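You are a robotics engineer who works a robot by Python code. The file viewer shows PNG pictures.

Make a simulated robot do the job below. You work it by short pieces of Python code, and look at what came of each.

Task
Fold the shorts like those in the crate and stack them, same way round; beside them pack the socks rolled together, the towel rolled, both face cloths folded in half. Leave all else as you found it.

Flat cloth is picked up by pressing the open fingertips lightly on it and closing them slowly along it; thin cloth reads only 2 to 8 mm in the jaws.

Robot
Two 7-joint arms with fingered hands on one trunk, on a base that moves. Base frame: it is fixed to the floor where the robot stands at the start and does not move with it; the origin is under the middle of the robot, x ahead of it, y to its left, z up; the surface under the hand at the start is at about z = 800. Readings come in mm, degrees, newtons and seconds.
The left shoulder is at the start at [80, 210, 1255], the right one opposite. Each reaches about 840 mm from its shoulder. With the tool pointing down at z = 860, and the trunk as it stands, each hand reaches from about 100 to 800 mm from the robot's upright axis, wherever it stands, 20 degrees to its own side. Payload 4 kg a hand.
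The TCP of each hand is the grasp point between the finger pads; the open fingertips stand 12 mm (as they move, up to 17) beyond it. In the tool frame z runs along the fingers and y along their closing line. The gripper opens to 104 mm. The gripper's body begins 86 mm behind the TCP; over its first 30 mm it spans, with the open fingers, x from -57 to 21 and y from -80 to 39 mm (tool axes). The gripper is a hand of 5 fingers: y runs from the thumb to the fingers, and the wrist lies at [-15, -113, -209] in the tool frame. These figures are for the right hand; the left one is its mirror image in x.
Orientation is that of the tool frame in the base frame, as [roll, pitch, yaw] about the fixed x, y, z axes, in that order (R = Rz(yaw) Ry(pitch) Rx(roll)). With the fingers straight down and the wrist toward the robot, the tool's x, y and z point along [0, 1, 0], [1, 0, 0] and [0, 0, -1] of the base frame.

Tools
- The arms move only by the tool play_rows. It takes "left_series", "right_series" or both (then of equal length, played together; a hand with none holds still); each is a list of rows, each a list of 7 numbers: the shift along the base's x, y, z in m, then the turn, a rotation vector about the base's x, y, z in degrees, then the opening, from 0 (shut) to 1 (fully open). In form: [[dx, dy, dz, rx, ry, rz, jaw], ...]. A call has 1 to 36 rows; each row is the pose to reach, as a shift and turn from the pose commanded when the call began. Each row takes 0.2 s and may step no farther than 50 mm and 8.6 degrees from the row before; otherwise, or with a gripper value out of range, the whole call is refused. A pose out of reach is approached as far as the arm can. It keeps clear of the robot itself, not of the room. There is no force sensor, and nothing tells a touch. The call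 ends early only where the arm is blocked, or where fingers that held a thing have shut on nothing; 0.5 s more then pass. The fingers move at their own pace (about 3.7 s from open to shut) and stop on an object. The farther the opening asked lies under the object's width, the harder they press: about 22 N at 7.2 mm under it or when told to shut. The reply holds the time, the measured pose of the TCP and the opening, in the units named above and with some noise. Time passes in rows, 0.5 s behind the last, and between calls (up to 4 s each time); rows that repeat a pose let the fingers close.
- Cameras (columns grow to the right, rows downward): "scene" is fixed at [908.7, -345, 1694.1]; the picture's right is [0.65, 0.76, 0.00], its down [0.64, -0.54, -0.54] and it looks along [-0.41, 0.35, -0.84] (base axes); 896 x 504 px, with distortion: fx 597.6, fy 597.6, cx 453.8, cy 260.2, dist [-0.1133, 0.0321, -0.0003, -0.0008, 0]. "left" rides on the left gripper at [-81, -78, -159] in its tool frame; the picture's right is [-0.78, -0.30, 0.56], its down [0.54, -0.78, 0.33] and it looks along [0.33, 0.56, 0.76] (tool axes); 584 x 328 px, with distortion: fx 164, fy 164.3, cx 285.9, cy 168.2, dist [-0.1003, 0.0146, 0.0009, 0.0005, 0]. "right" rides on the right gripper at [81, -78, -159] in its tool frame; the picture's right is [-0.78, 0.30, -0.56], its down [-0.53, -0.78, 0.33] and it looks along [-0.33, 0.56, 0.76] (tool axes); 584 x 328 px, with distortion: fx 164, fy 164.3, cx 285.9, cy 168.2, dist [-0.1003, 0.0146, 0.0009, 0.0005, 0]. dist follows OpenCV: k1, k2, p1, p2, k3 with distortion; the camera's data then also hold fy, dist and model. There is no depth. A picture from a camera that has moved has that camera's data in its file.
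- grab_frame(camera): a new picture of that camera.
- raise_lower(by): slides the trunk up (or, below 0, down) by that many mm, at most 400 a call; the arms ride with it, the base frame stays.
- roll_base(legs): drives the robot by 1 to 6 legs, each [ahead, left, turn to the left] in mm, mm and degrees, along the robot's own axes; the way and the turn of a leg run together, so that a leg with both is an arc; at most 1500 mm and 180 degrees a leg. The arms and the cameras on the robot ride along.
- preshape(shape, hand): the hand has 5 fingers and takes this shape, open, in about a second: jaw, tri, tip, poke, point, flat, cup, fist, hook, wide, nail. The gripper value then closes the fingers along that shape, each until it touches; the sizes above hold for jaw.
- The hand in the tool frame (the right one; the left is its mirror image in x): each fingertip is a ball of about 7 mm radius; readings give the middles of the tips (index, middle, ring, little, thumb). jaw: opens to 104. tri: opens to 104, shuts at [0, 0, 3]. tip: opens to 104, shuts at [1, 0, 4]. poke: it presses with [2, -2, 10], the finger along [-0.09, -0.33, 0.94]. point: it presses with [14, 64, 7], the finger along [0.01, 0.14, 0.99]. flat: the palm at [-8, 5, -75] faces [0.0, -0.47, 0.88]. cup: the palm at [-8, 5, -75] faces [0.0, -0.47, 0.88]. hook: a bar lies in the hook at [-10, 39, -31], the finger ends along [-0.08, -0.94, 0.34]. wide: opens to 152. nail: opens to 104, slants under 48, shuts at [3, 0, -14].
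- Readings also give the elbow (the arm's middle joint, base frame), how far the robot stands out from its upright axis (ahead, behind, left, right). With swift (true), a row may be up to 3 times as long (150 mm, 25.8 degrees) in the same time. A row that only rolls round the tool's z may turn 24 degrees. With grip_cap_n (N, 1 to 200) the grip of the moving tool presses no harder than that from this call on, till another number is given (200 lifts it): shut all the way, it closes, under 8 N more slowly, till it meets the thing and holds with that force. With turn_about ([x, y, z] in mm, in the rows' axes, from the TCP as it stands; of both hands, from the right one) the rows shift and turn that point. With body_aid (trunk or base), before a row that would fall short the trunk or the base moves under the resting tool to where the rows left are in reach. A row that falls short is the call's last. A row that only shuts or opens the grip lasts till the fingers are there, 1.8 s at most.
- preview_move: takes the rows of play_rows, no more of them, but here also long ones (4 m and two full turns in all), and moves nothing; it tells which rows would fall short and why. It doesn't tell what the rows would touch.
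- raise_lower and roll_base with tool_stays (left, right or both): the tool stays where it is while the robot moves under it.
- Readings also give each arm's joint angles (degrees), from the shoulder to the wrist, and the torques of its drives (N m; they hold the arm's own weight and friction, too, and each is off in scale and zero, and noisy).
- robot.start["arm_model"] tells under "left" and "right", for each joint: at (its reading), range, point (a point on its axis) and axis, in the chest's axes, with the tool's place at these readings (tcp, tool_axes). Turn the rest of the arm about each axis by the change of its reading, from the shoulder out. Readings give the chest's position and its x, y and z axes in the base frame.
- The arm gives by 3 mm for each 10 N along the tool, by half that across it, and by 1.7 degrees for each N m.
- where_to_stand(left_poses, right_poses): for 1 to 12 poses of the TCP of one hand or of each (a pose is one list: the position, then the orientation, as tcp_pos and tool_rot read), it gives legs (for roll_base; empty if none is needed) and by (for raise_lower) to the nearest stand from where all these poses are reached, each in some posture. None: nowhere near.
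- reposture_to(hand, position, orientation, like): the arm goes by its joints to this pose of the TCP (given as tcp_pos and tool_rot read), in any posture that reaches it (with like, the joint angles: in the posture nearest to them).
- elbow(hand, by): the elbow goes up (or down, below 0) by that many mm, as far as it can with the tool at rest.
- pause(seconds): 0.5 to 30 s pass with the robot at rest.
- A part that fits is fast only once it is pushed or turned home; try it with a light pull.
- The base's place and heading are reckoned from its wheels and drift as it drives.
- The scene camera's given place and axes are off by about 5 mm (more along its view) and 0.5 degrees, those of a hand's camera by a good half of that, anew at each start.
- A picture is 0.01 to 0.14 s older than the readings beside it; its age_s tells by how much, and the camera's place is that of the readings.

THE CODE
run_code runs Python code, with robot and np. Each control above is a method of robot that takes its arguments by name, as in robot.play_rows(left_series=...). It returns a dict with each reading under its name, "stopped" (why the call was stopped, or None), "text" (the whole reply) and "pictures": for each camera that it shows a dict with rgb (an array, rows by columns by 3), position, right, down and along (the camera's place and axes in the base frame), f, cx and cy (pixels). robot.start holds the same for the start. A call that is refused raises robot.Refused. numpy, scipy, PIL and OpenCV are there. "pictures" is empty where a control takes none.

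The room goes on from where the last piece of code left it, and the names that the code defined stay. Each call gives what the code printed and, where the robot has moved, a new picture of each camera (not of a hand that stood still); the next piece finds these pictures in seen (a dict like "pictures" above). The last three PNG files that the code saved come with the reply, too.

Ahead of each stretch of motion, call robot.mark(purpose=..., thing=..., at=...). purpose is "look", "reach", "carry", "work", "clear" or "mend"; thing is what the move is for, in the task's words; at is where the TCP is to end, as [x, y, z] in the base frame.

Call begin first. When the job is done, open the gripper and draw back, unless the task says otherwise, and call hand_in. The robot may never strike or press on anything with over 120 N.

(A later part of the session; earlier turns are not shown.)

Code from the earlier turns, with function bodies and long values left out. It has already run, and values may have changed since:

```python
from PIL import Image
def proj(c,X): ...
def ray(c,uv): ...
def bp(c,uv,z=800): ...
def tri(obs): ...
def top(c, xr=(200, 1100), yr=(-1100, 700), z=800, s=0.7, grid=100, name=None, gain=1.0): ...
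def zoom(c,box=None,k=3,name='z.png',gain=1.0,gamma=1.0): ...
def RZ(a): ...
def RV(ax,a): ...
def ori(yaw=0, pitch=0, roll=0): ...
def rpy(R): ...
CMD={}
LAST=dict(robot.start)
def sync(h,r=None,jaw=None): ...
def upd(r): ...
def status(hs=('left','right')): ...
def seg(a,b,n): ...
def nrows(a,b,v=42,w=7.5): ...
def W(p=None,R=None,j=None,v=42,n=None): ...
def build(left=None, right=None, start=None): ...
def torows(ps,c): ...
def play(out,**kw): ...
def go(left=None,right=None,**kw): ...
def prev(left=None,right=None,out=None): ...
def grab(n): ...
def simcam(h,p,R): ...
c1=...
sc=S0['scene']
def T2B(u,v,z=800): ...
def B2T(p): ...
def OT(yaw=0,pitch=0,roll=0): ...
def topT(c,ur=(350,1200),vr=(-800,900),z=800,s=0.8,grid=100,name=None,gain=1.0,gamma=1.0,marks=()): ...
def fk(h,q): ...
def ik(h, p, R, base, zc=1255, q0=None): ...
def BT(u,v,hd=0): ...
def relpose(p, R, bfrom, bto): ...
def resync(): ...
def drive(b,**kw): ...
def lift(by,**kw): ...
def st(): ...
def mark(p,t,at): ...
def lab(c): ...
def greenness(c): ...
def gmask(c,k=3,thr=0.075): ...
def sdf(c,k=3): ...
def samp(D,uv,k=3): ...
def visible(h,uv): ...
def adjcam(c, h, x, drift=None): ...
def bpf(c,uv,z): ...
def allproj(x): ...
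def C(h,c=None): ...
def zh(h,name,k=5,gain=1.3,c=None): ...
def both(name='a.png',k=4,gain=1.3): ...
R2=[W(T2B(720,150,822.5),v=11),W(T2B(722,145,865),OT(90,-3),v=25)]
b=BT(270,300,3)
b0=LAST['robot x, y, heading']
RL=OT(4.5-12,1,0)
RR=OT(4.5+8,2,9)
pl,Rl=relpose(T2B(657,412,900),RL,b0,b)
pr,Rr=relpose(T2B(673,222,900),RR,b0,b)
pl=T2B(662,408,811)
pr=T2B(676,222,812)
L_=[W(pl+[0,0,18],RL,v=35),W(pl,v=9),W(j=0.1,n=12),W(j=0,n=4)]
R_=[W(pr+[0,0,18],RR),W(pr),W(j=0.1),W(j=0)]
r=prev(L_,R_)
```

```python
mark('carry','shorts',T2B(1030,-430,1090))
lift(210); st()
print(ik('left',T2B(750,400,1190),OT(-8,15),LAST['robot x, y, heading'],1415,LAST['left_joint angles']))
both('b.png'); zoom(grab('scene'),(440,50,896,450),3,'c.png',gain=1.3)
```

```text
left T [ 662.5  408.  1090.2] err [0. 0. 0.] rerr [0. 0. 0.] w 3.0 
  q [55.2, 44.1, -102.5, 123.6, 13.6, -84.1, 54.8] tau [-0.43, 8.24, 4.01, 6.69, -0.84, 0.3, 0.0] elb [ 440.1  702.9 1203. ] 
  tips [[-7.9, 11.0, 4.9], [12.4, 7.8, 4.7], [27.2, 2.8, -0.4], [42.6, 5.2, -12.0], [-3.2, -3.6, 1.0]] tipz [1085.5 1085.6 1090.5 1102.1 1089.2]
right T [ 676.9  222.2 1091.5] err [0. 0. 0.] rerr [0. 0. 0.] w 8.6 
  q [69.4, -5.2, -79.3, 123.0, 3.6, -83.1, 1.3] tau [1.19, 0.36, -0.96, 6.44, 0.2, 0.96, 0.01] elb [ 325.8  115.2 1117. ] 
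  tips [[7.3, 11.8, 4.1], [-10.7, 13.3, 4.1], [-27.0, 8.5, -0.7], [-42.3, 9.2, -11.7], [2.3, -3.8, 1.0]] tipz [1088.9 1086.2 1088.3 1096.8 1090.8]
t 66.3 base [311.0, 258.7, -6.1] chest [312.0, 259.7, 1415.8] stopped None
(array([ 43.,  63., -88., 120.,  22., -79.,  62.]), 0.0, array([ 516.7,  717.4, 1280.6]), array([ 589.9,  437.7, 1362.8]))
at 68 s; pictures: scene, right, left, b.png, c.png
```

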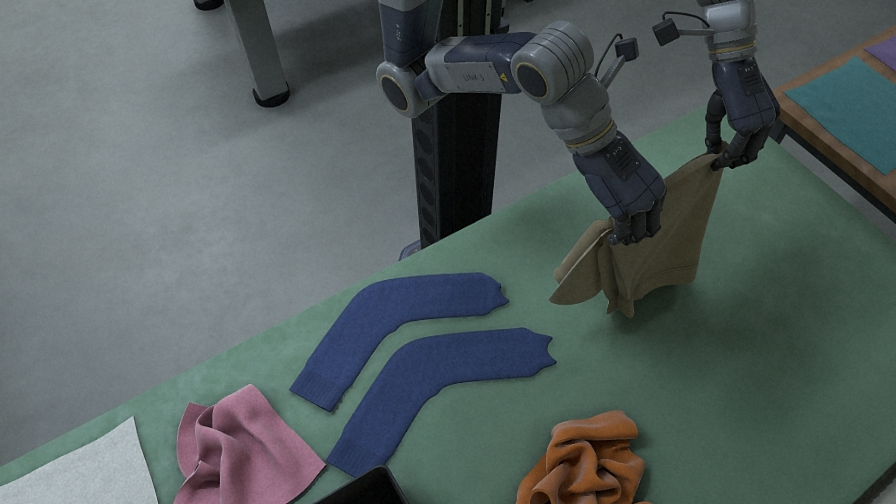

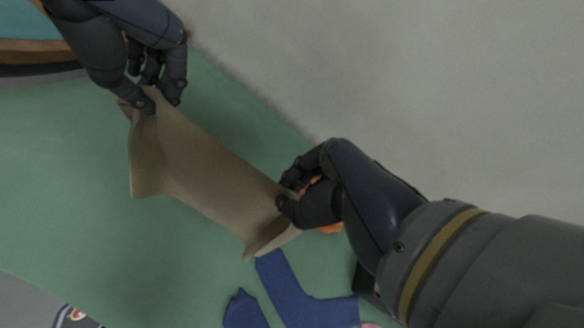

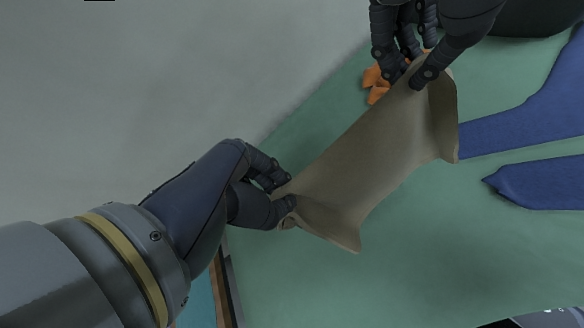

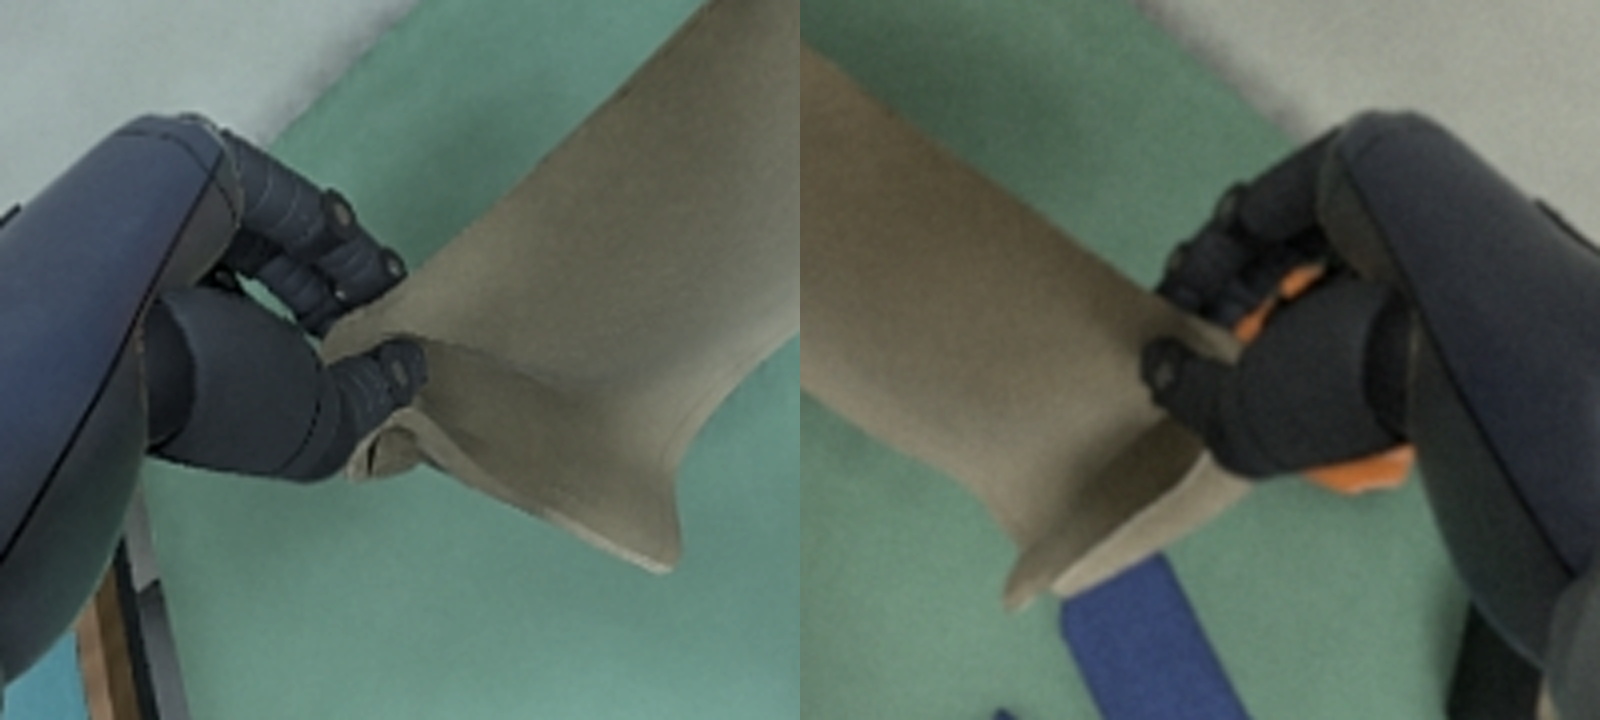

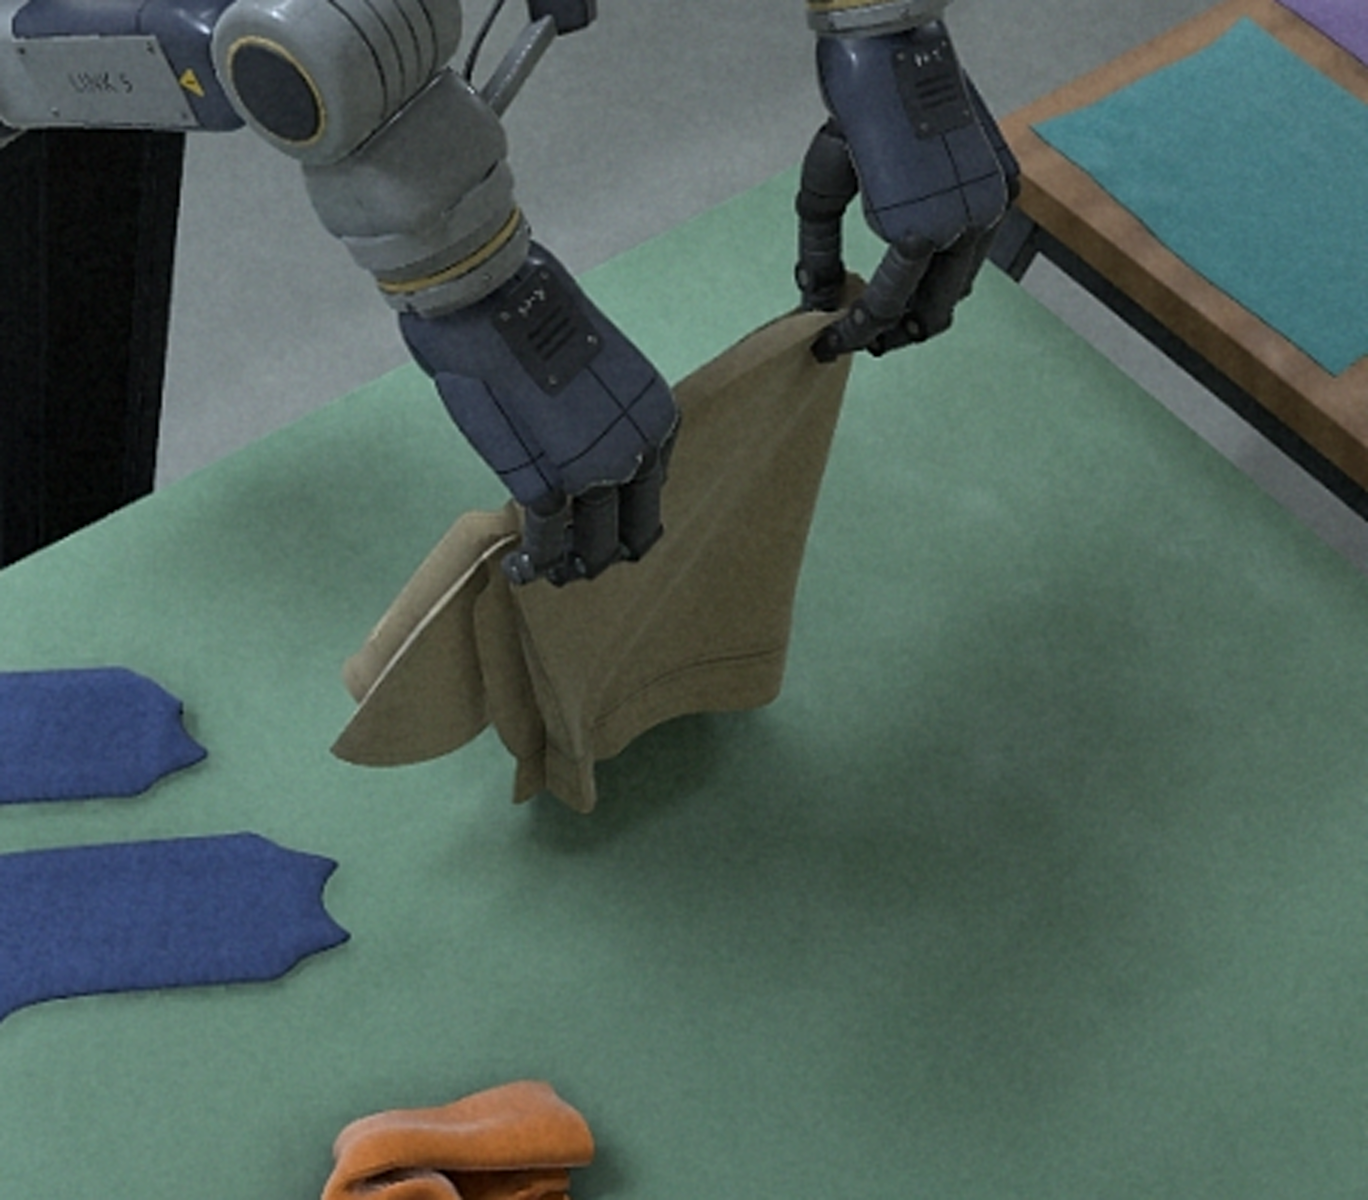

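```python
L1=C('left');R1=C('right');S1=C('scene')
zoom(seen['left'],(260,30,480,270),4,'a.png',gain=1.3); zoom(seen['right'],(100,60,320,280),4,'b.png',gain=1.4)
for n,o in [('left flap',[(L1,(358,253)),(R1,(135,197))]),('left hinge',[(L1,(360,226)),(R1,(163,193))]),('right top flap',[(L1,(457,163)),(R1,(243,261)),(S1,(556,278))]),('right hinge',[(L1,(438,159)),(R1,(244,240))]),('right lower flap',[(R1,(254,258)),(S1,(550.5,300))])]:
    X,e=tri(o); print(n,B2T(X),e)
```

```text
left flap [591.9 411.2 911.9] [2.6, 2.6]
left hinge [625.7 379.1 924. ] [2.1, 2.1]
right top flap [621.2 188.  908.2] [3.7, 3.2, 0.6]
right hinge [641.  215.5 945.4] [7.0, 7.0]
right lower flap [641.5 168.3 885.5] [1.8, 1.8]
at 68 s; pictures: a.png, b.png
```

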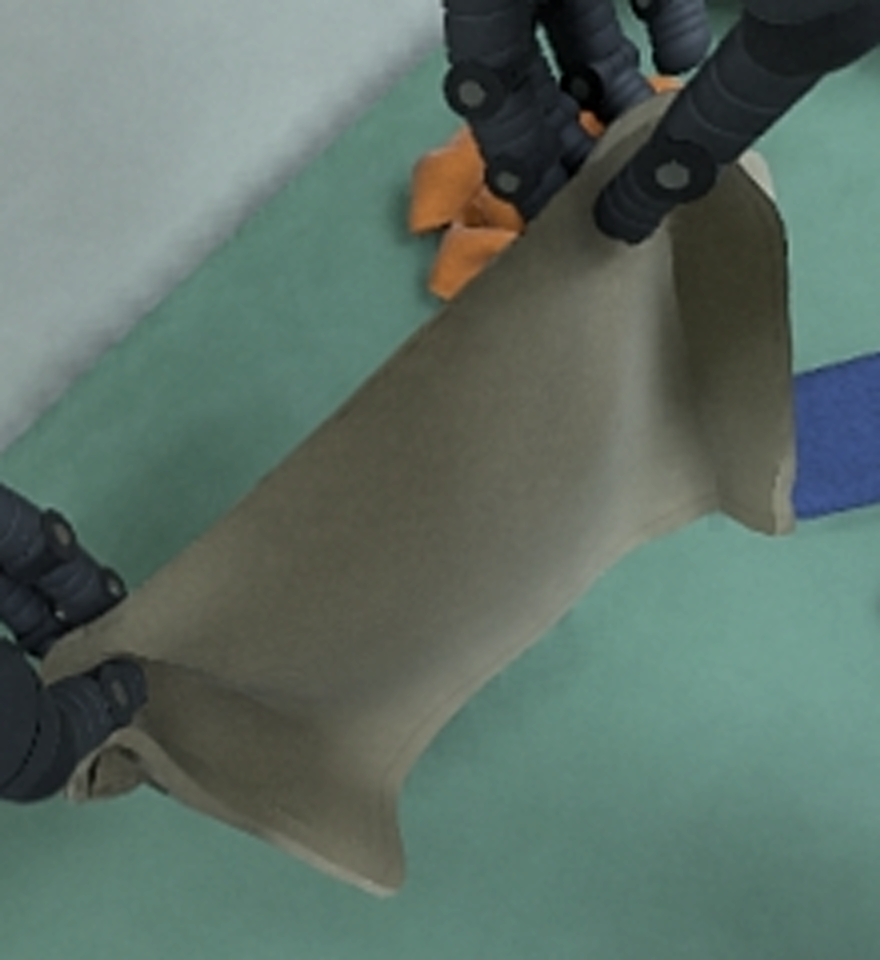

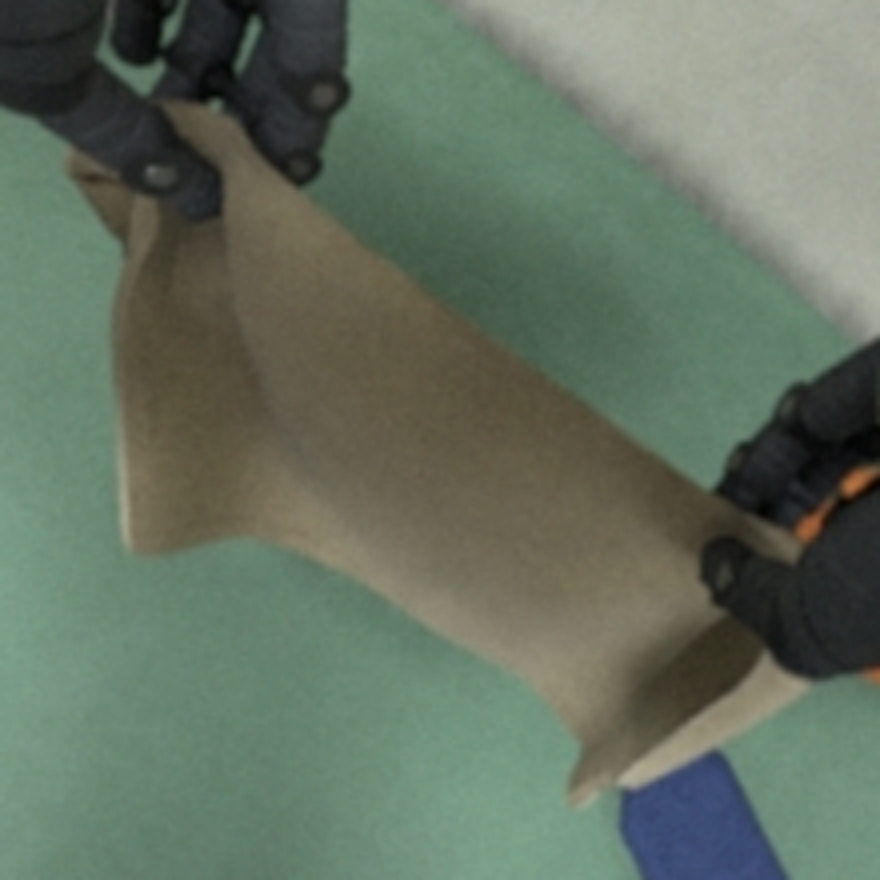

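```python
b=BT(315,-335,0); b0=LAST['robot x, y, heading']
RLc=OT(-12,10,0); RRc=OT(8,10,9)
pl,Rl=relpose(T2B(790,-245,1190),RLc,b0,b); pr,Rr=relpose(T2B(790,-431,1191),RRc,b0,b)
r=prev([W(pl,Rl,v=25)],[W(pr,Rr)])
if 'every row is in reach' in r['text']:
    go([W(pl,Rl,v=25)],[W(pr,Rr)]); drive(b); st()
    a=topT(C('left',grab('left')),(600,1200),(-800,-100),z=812,s=1.1,gamma=0.7,grid=50);b_=topT(C('right',grab('right')),(600,1200),(-800,-100),z=812,s=1.1,gamma=0.7,grid=50)
    Image.fromarray(np.hstack([a,b_])).save('b.png')
```

```text
6 rows: every row is in reach
left fingertips at the last pose, as now bent (base frame): [[801.0, 287.0, 1188.0], [804.0, 307.0, 1189.0], [803.0, 323.0, 1192.0], [808.0, 338.0, 1204.0], [788.0, 297.0, 1189.0]]
right fingertips at the last pose, as now bent (base frame): [[784.0, 121.0, 1191.0], [786.0, 104.0, 1188.0], [783.0, 87.0, 1190.0], [782.0, 69.0, 1198.0], [768.0, 115.0, 1190.0]]
base now [258.3, -369.9, -7.8] T [ 309.  -328.7] 0.5 wanted [ 263.3 -377.    -8.3] None
left T [ 787.8 -230.7 1190.6] err [0. 0. 0.] rerr [0. 0. 0.] w 3.0 
  q [42.8, 55.5, -78.9, 120.3, 25.2, -85.3, 49.1] tau [-0.18, 10.88, 4.59, 4.32, -0.88, 0.7, -0.02] elb [ 555.3   65.9 1243. ] 
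  tips [[-7.9, 11.0, 4.9], [12.4, 7.8, 4.7], [27.2, 2.8, -0.4], [42.6, 5.2, -12.0], [-3.3, -2.7, 1.6]] tipz [1187.7 1187.4 1191.5 1203.3 1188.5]
right T [ 789.3 -416.5 1191.5] err [0. 0. 0.] rerr [0. 0. 0.] w 6.9 
  q [40.3, 35.0, -60.9, 120.8, 21.6, -86.7, 32.6] tau [1.02, 7.1, 2.55, 4.54, -0.53, 1.13, 0.0] elb [ 508.9 -655.4 1164. ] 
  tips [[7.5, 11.9, 3.5], [-11.0, 13.2, 3.6], [-27.0, 8.5, -0.7], [-42.4, 8.6, -11.7], [2.3, -3.8, 1.0]] tipz [1191.4 1188.6 1189.4 1197.7 1190.2]
t 76.0 base [258.3, -369.9, -7.8] chest [265.3, -367.6, 1415.4] stopped None
at 77 s; pictures: scene, right, left, b.png
```

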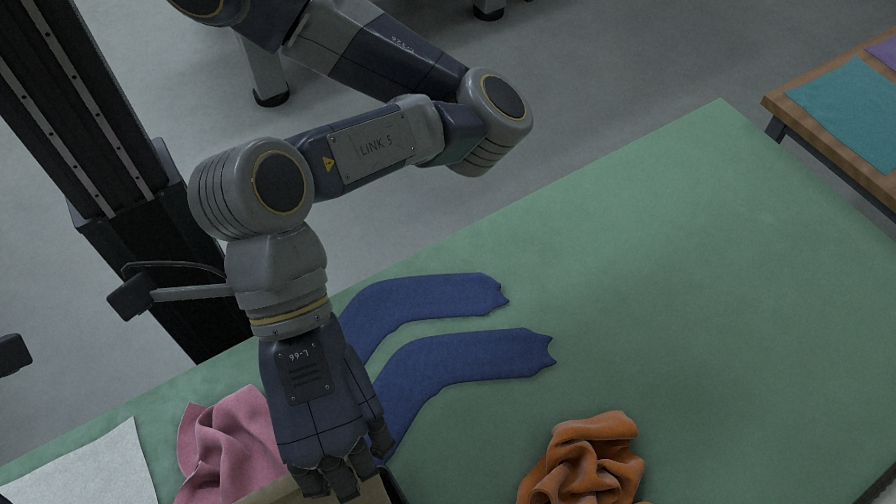

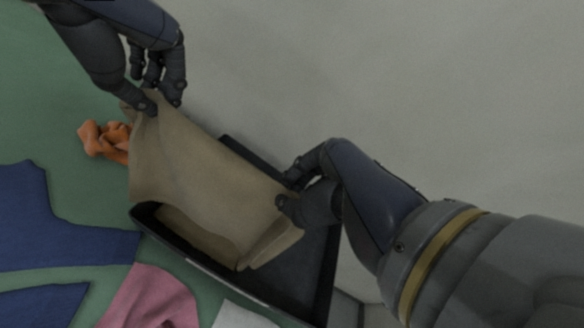

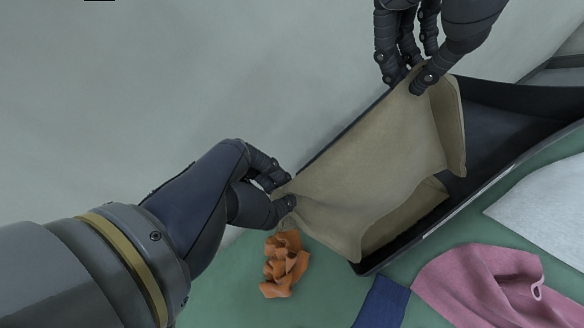

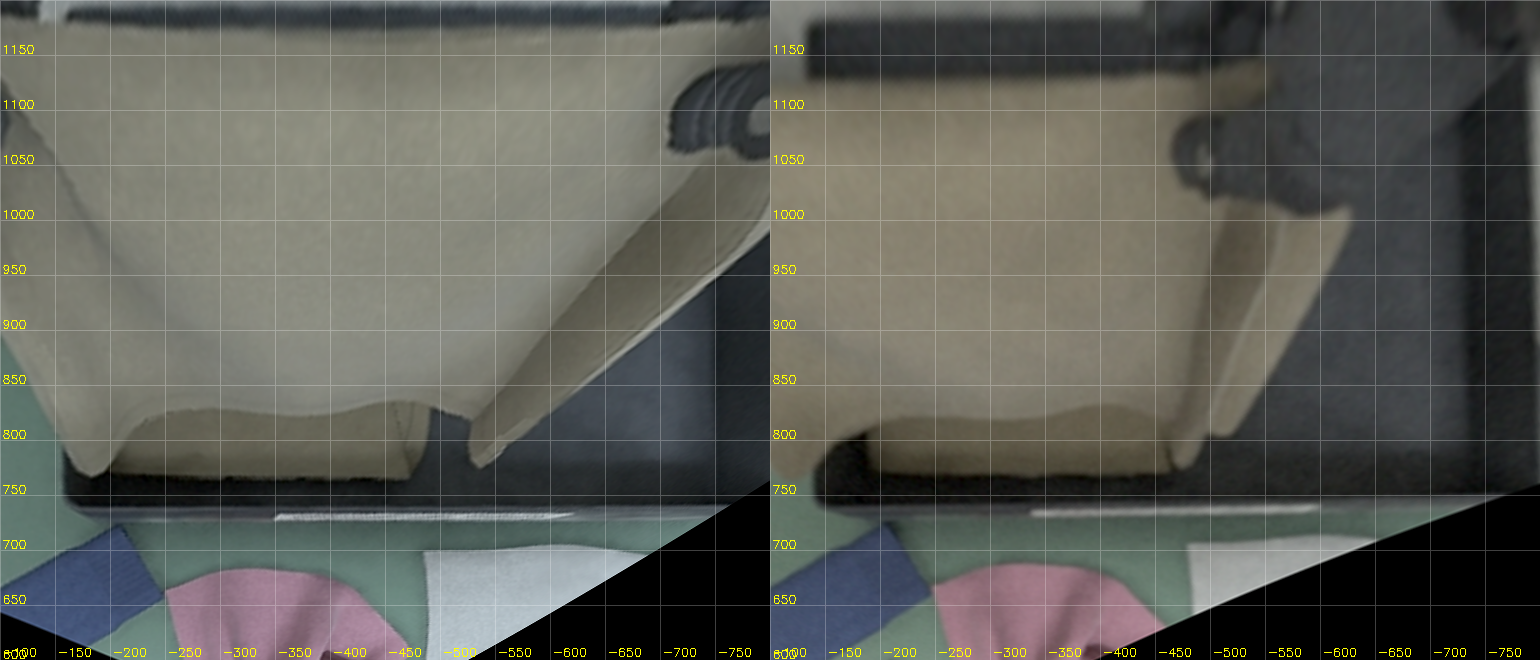

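```python
L1=C('left');R1=C('right')
X,e=tri([(L1,(361,276)),(R1,(128,211))]); print('rim corner',B2T(X),e)
print('rim',B2T(bp(L1,[(352,268),(380,268),(424,237),(515,160)],888)),B2T(bp(R1,[(131,207),(150,201),(186,259),(268,306),(222,135)],888)))
path=[(900,1170,12,35),(1010,1120,14,35),(1038,1075,14,25),(1030,1050,13,15),(995,1030,12,20),(945,985,9,22),(890,928,5,22),(850,888,2,22),(822,862,0,18)]
L_=[W(T2B(u,-248,z),OT(-12,p,0),v=v) for u,z,p,v in path]; R_=[W(T2B(u,-434,z+1),OT(8,p,9),v=v) for u,z,p,v in path]
r=prev(L_,R_)
if 'every row is in reach' in r['text']:
    mark('carry','shorts',T2B(805,-434,845))
    go(L_[:6],R_[:6]); st(); zoom(grab('left'),(220,0,584,328),3,'a.png',gamma=0.75); zoom(grab('right'),(0,0,364,328),3,'b.png',gamma=0.75)
```

```text
rim corner [ 726.6 -193.7  926.8] [3.7, 3.7]
rim [[ 751.6 -176.6  888. ]
 [ 720.4 -230.7  888. ]
 [ 720.2 -344.3  888. ]
 [ 728.3 -579.6  888. ]] [[ 744.8 -172.5  888. ]
 [ 779.6 -191.3  888. ]
 [ 725.6 -347.   888. ]
 [ 731.7 -567.1  888. ]
 [1093.3 -167.8  888. ]]
30 rows: every row is in reach
left fingertips at the last pose, as now bent (base frame): [[785.0, -376.0, 857.0], [789.0, -356.0, 858.0], [789.0, -340.0, 862.0], [797.0, -326.0, 874.0], [773.0, -367.0, 861.0]]
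right fingertips at the last pose, as now bent (base frame): [[763.0, -541.0, 860.0], [763.0, -559.0, 857.0], [759.0, -576.0, 860.0], [758.0, -593.0, 868.0], [746.0, -547.0, 862.0]]
left T [ 944.7 -248.4  985.7] err [-0.4 -0.4  0.7] rerr [ 0.  -0.2  0.1] w 3.0 
  q [24.9, 46.9, -78.1, 65.2, 17.2, -42.1, 41.5] tau [0.14, 14.5, 4.09, 6.86, -0.56, 0.73, -0.03] elb [ 577.    -6.8 1207. ] 
  tips [[-7.9, 11.0, 4.9], [12.4, 7.8, 4.7], [27.2, 2.8, -0.4], [42.6, 5.2, -12.0], [-3.3, -2.7, 1.6]] tipz [982.6 982.3 986.6 998.5 983.7]
right T [ 944.7 -434.7  986.2] err [-0.4 -0.6  0.2] rerr [0.  0.  0.3] w 6.9 
  q [28.0, 35.3, -56.8, 66.7, 23.8, -41.4, 19.2] tau [0.71, 10.79, 2.64, 6.07, -0.03, 1.18, -0.01] elb [ 532.2 -627.7 1164. ] 
  tips [[7.5, 11.9, 3.5], [-11.0, 13.2, 3.6], [-27.0, 8.5, -0.7], [-42.4, 8.6, -11.7], [2.3, -3.8, 1.0]] tipz [985.8 983.  984.  992.4 985. ]
t 85.4 base [258.2, -369.9, -7.8] chest [265.9, -369.4, 1415.0] stopped None
at 85 s; pictures: scene, right, left, a.png, b.png
```

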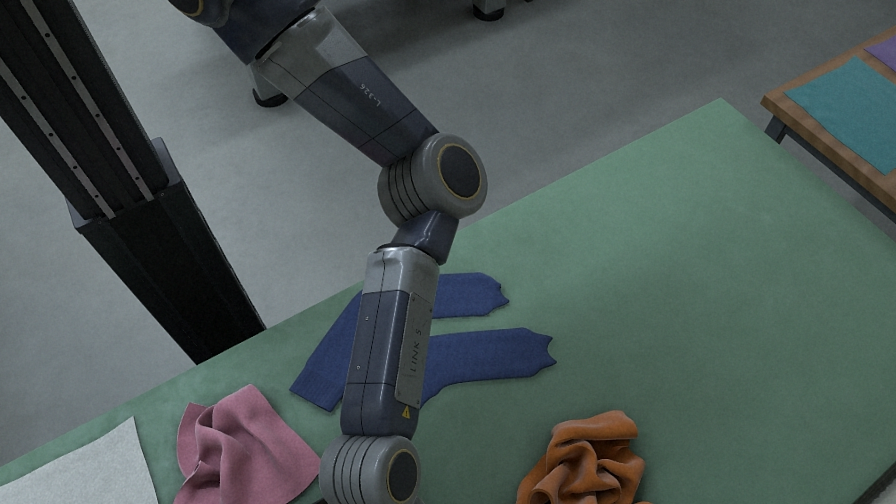

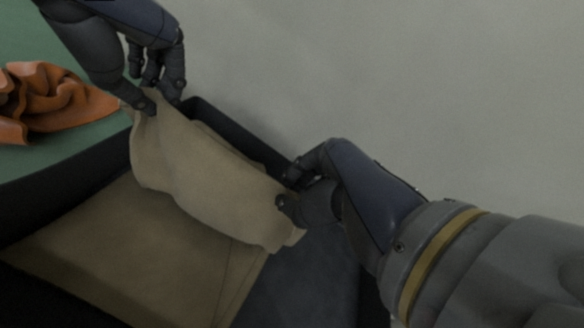

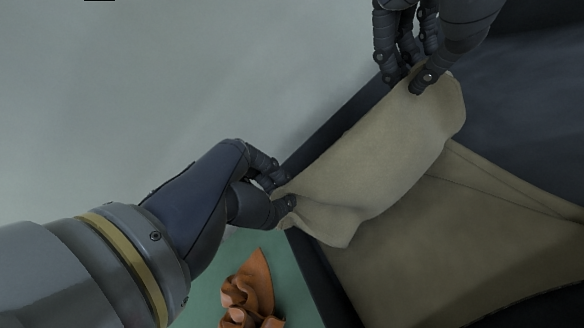

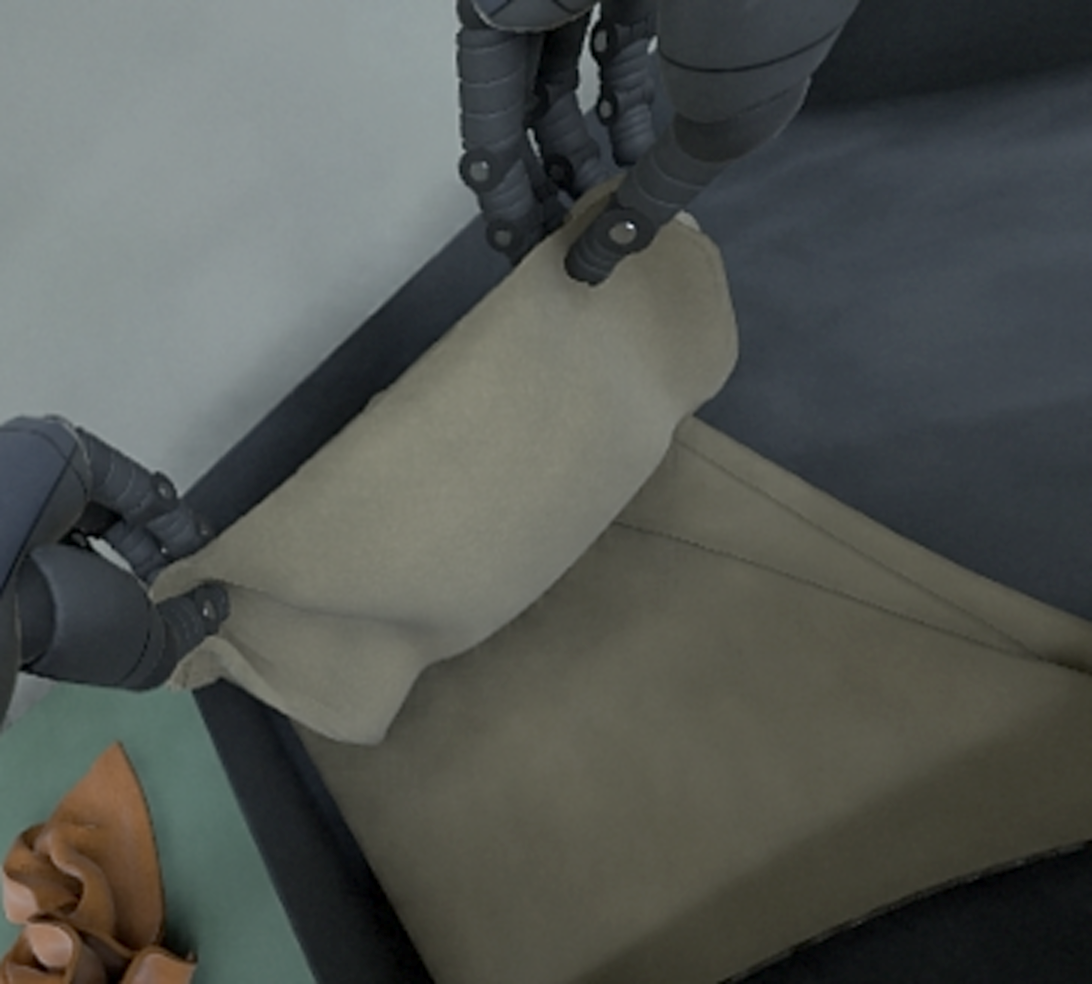

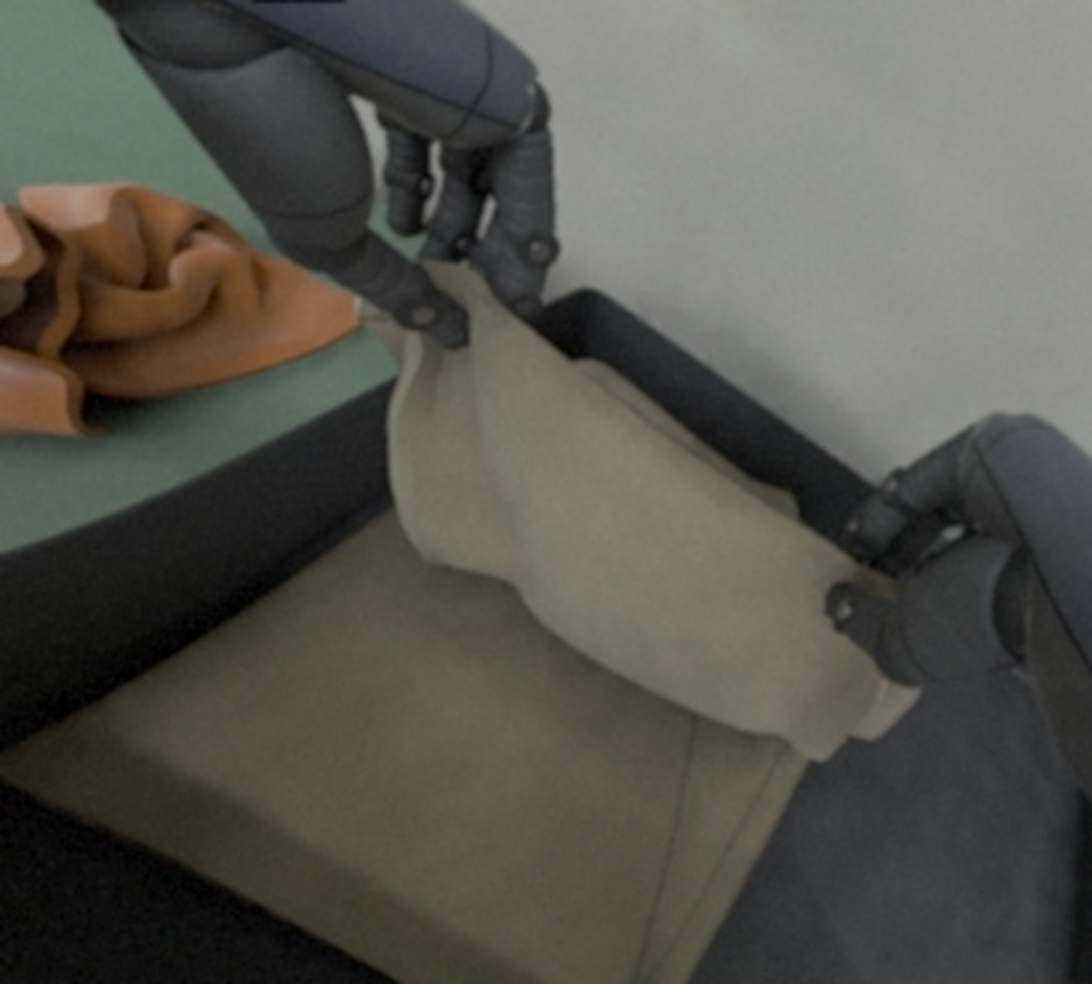

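```python
L2=C('left');R2=C('right')
for z in (880,890,900,910,920,930):
    print(z,'left rim: L2',B2T(bp(L2,[(284,230),(324,326)],z))[:,:2].tolist(),'R2',B2T(bp(R2,[(2,184),(128,128)],z))[:,:2].tolist(),'| near rim c1',B2T(bp(C('right',c1),[(20,253),(150,237),(280,219)],z))[:,:2].tolist(),' scene',B2T(bp(C('scene',sc),[(320,499),(370,470),(405,497)],z))[:,:2].tolist())
```

```text
880 left rim: L2 [[982.6, -171.1], [832.6, -169.6]] R2 [[825.1, -172.3], [958.6, -171.6]] | near rim c1 [[733.2, -215.8], [733.7, -350.6], [740.5, -617.7]]  scene [[721.0, -270.7], [721.6, -195.7], [777.4, -172.9]]
890 left rim: L2 [[976.5, -176.6], [832.5, -175.2]] R2 [[825.8, -181.1], [954.0, -180.5]] | near rim c1 [[732.7, -220.4], [733.2, -351.4], [739.9, -611.1]]  scene [[723.8, -269.9], [724.3, -195.8], [779.5, -173.3]]
900 left rim: L2 [[970.3, -182.0], [832.4, -180.6]] R2 [[826.4, -190.0], [949.5, -189.4]] | near rim c1 [[732.2, -225.1], [732.6, -352.2], [739.1, -604.5]]  scene [[726.7, -269.1], [727.2, -195.9], [781.6, -173.6]]
910 left rim: L2 [[964.3, -187.5], [832.3, -186.2]] R2 [[827.1, -198.8], [944.9, -198.3]] | near rim c1 [[731.6, -229.7], [732.0, -353.1], [738.4, -598.0]]  scene [[729.5, -268.3], [730.0, -196.0], [783.7, -174.0]]
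920 left rim: L2 [[958.1, -192.9], [832.3, -191.7]] R2 [[827.8, -207.7], [940.3, -207.1]] | near rim c1 [[731.1, -234.3], [731.6, -354.0], [737.6, -591.4]]  scene [[732.3, -267.5], [732.8, -196.1], [785.9, -174.4]]
930 left rim: L2 [[951.9, -198.4], [832.2, -197.2]] R2 [[828.3, -216.5], [935.8, -216.0]] | near rim c1 [[730.5, -238.9], [731.0, -354.9], [736.9, -584.7]]  scene [[735.1, -266.7], [735.6, -196.2], [788.0, -174.8]]
at 85 s; pictures: none, as the robot has not moved
```

```python
path=[(890,928,5,22),(850,888,2,22),(822,862,0,18),(808,850,0,12)]
L_=[W(T2B(u,-246,z),OT(-12,p,0),v=v) for u,z,p,v in path]; R_=[W(T2B(u,-432,z+1),OT(8,p,9),v=v) for u,z,p,v in path]
go(L_,R_); st()
def crate(name='b.png',z=825,ur=(700,1150),vr=(-620,-130),s=1.6):
    a=topT(C('left',grab('left')),ur,vr,z=z,s=s,gamma=0.7,grid=50);b_=topT(C('right',grab('right')),ur,vr,z=z,s=s,gamma=0.7,grid=50)
    Image.fromarray(np.hstack([a,b_])).save(name)
crate('c.png'); zoom(grab('left'),(220,0,584,328),3,'a.png',gamma=0.75); zoom(grab('right'),(0,0,364,328),3,'b.png',gamma=0.75)
```

```text
left T [ 807.4 -246.6  851.8] err [-0.7 -0.5  1.8] rerr [ 0.   0.  -0.1] w 3.0 
  q [38.5, 26.2, -88.6, 67.2, 2.0, -39.3, 42.9] tau [-0.65, 8.43, 2.47, 6.83, -0.18, 0.31, -0.04] elb [ 480.6  -17.8 1146. ] 
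  tips [[-7.9, 11.0, 4.9], [11.7, 8.4, 3.6], [27.2, 2.8, -0.4], [42.6, 5.2, -12.0], [-3.3, -2.7, 1.6]] tipz [846.9 848.2 852.2 863.8 850.2]
right T [ 807.3 -432.7  852. ] err [-0.8 -0.6  1. ] rerr [-0.  -0.1  0.1] w 6.3 
  q [43.2, 11.5, -62.9, 68.6, 13.8, -36.1, 9.7] tau [0.4, 5.06, 0.39, 6.17, 0.06, 0.69, 0.01] elb [ 418.6 -583.7 1119.9] 
  tips [[7.5, 11.9, 3.5], [-11.0, 13.2, 3.6], [-27.0, 8.5, -0.7], [-42.7, 6.9, -11.7], [2.3, -3.8, 1.0]] tipz [849.7 846.7 848.5 856.9 851.4]
t 88.1 base [258.3, -369.9, -7.8] chest [264.3, -369.2, 1415.7] stopped None
at 88 s; pictures: scene, right, left, c.png, a.png, b.png
```

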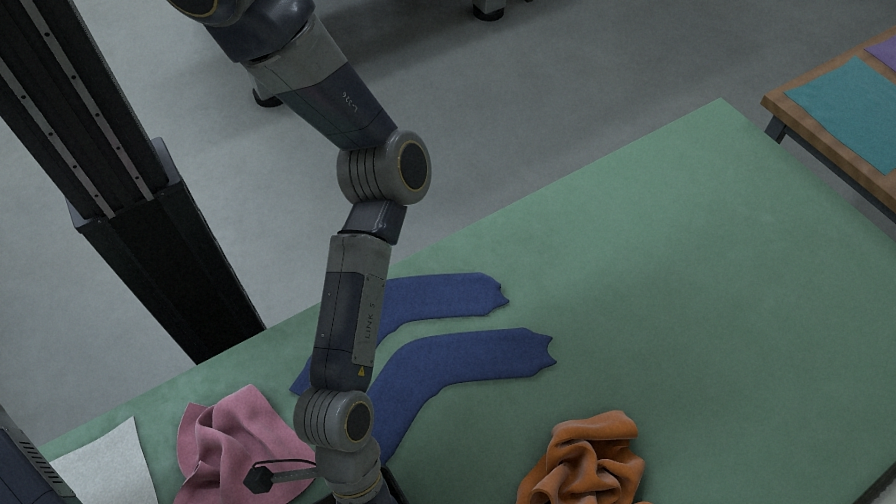

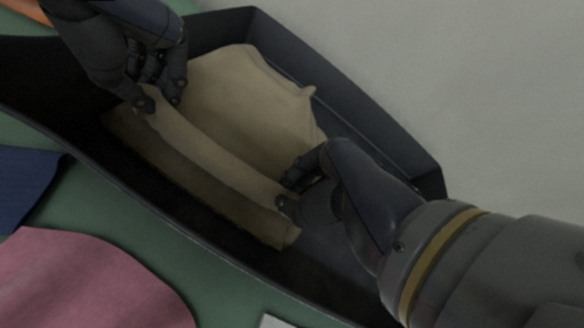

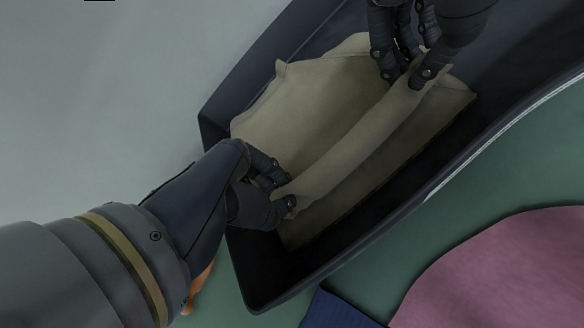

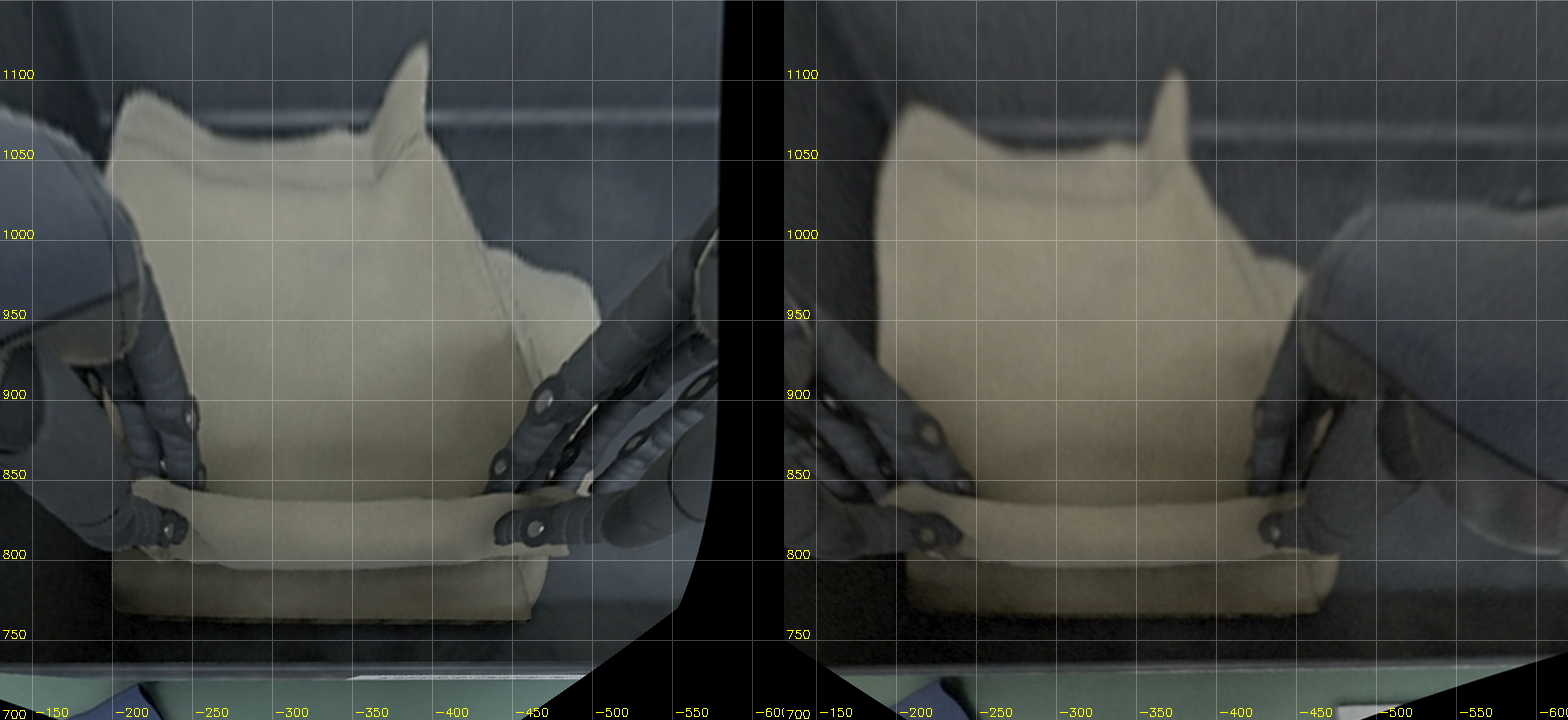

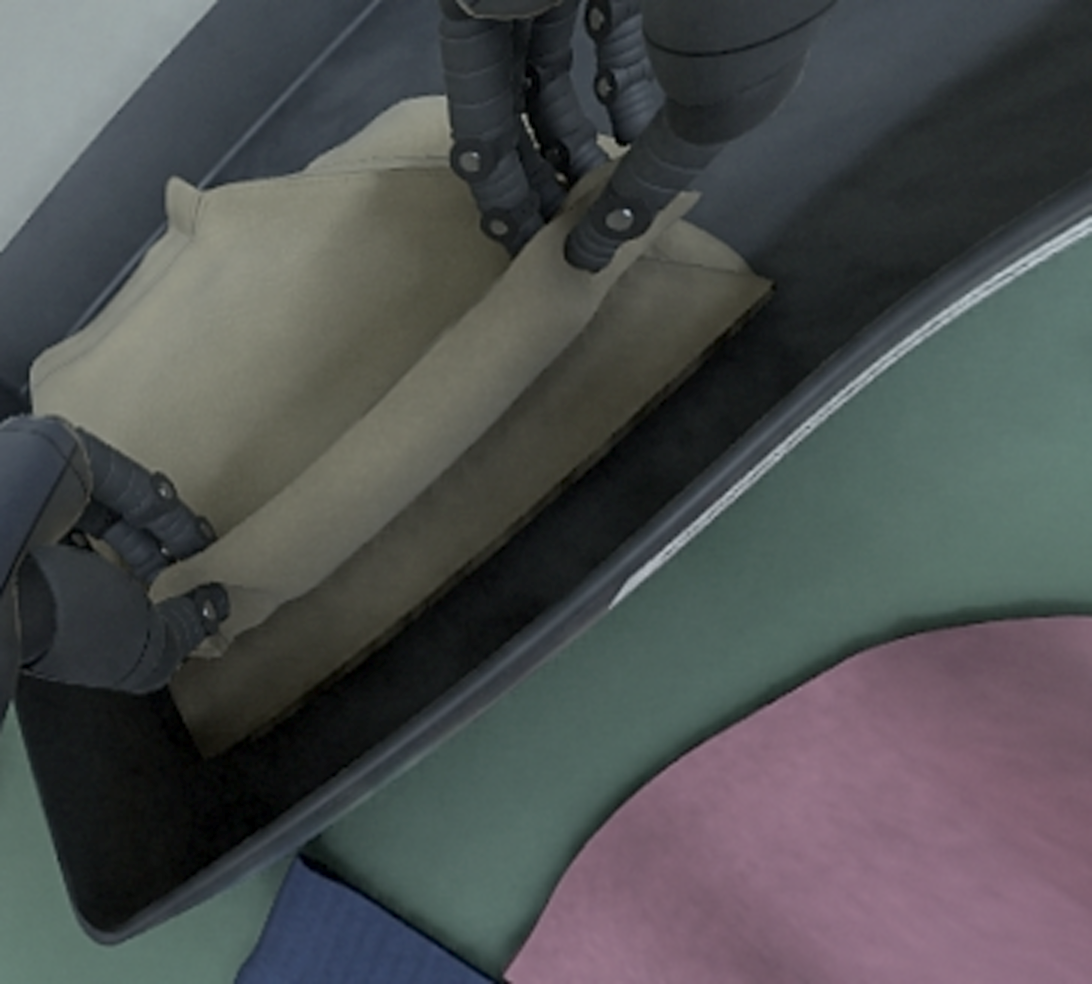

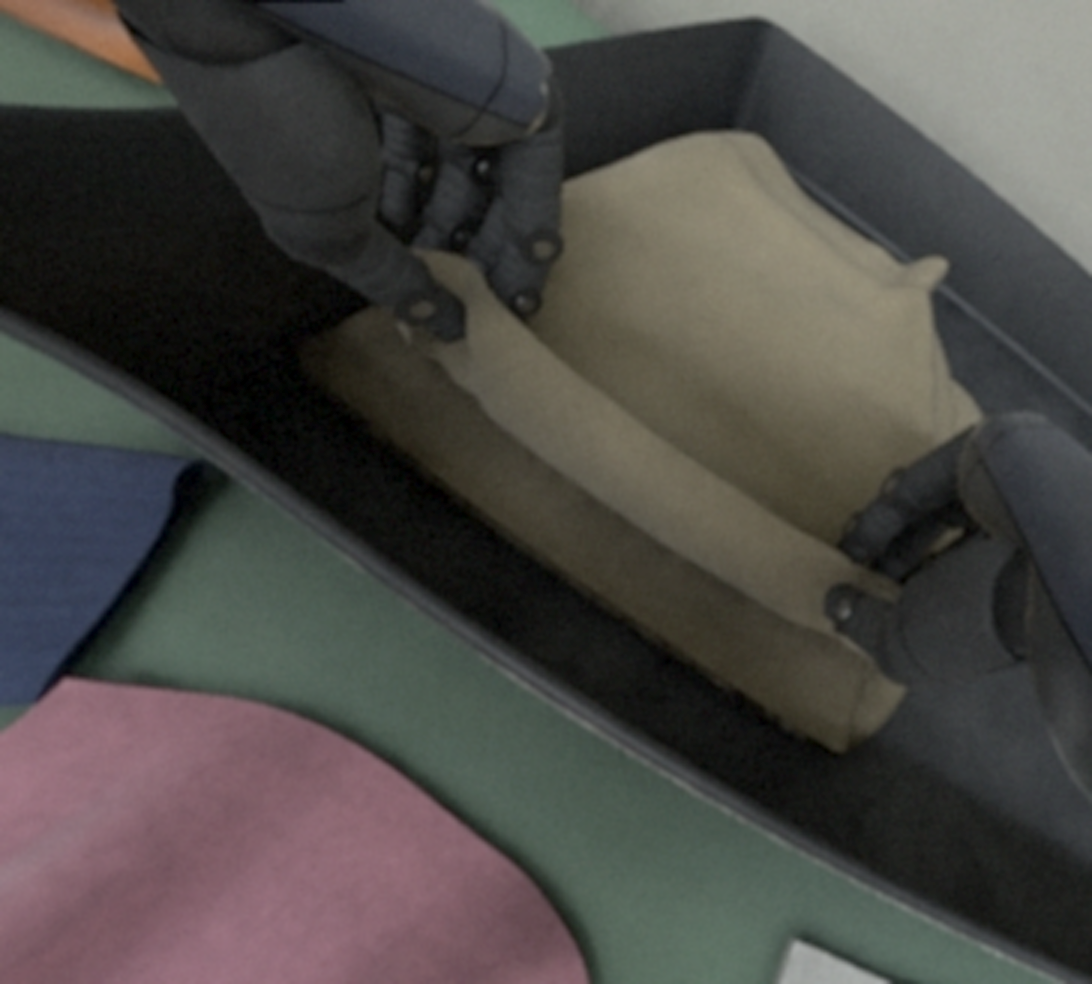

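```python
mark('clear','shorts',T2B(800,-432,990))
path=[(798,855,0,8,None),(798,858,0.36,6,7),(792,880,0.4,12,None),(790,930,0.4,25,None),(810,1000,0.4,35,None)]
L_=[W(T2B(u,-246,z),OT(-12,0,0),j,v,n) for u,z,j,v,n in path]; R_=[W(T2B(u,-432,z+1),OT(8,0,9),j,v,n) for u,z,j,v,n in path]
go(L_,R_); st()
crate('c.png',z=835); zoom(grab('left'),(220,0,584,328),3,'a.png',gamma=0.75); zoom(grab('right'),(0,0,364,328),3,'b.png',gamma=0.75)
```

```text
left T [ 810.  -246.7 1000.3] err [-0.1 -0.6  0.3] rerr [ 0.   0.1 -0.2] w 38.9 
  q [42.3, 34.8, -86.2, 93.4, 13.0, -64.7, 37.9] tau [-0.4, 8.48, 3.15, 6.97, -0.54, 0.61, 0.03] elb [ 501.3   13.5 1167.9] 
  tips [[-6.0, 26.1, 4.8], [11.1, 28.1, 4.2], [28.3, 28.2, 0.2], [43.3, 30.1, -11.7], [0.3, -28.4, 3.3]] tipz [ 995.5  996.1 1000.1 1011.9  997. ]
right T [ 810.3 -433.4 1000.7] err [ 0.1 -1.4 -0.3] rerr [-0.   0.   0.1] w 41.2 
  q [44.2, 15.0, -60.9, 95.2, 13.7, -64.3, 14.1] tau [0.79, 5.64, 1.11, 6.64, 0.07, 0.84, 0.0] elb [ 430.6 -596.1 1123. ] 
  tips [[6.5, 26.7, 3.9], [-11.4, 28.2, 4.6], [-28.7, 29.2, 0.8], [-43.1, 30.1, -11.3], [0.6, -28.0, 2.5]] tipz [ 997.9  994.4  995.4 1005.1  998.3]
t 94.7 base [258.2, -369.9, -7.8] chest [264.7, -369.2, 1415.2] stopped None
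at 95 s; pictures: scene, right, left, c.png, a.png, b.png
```

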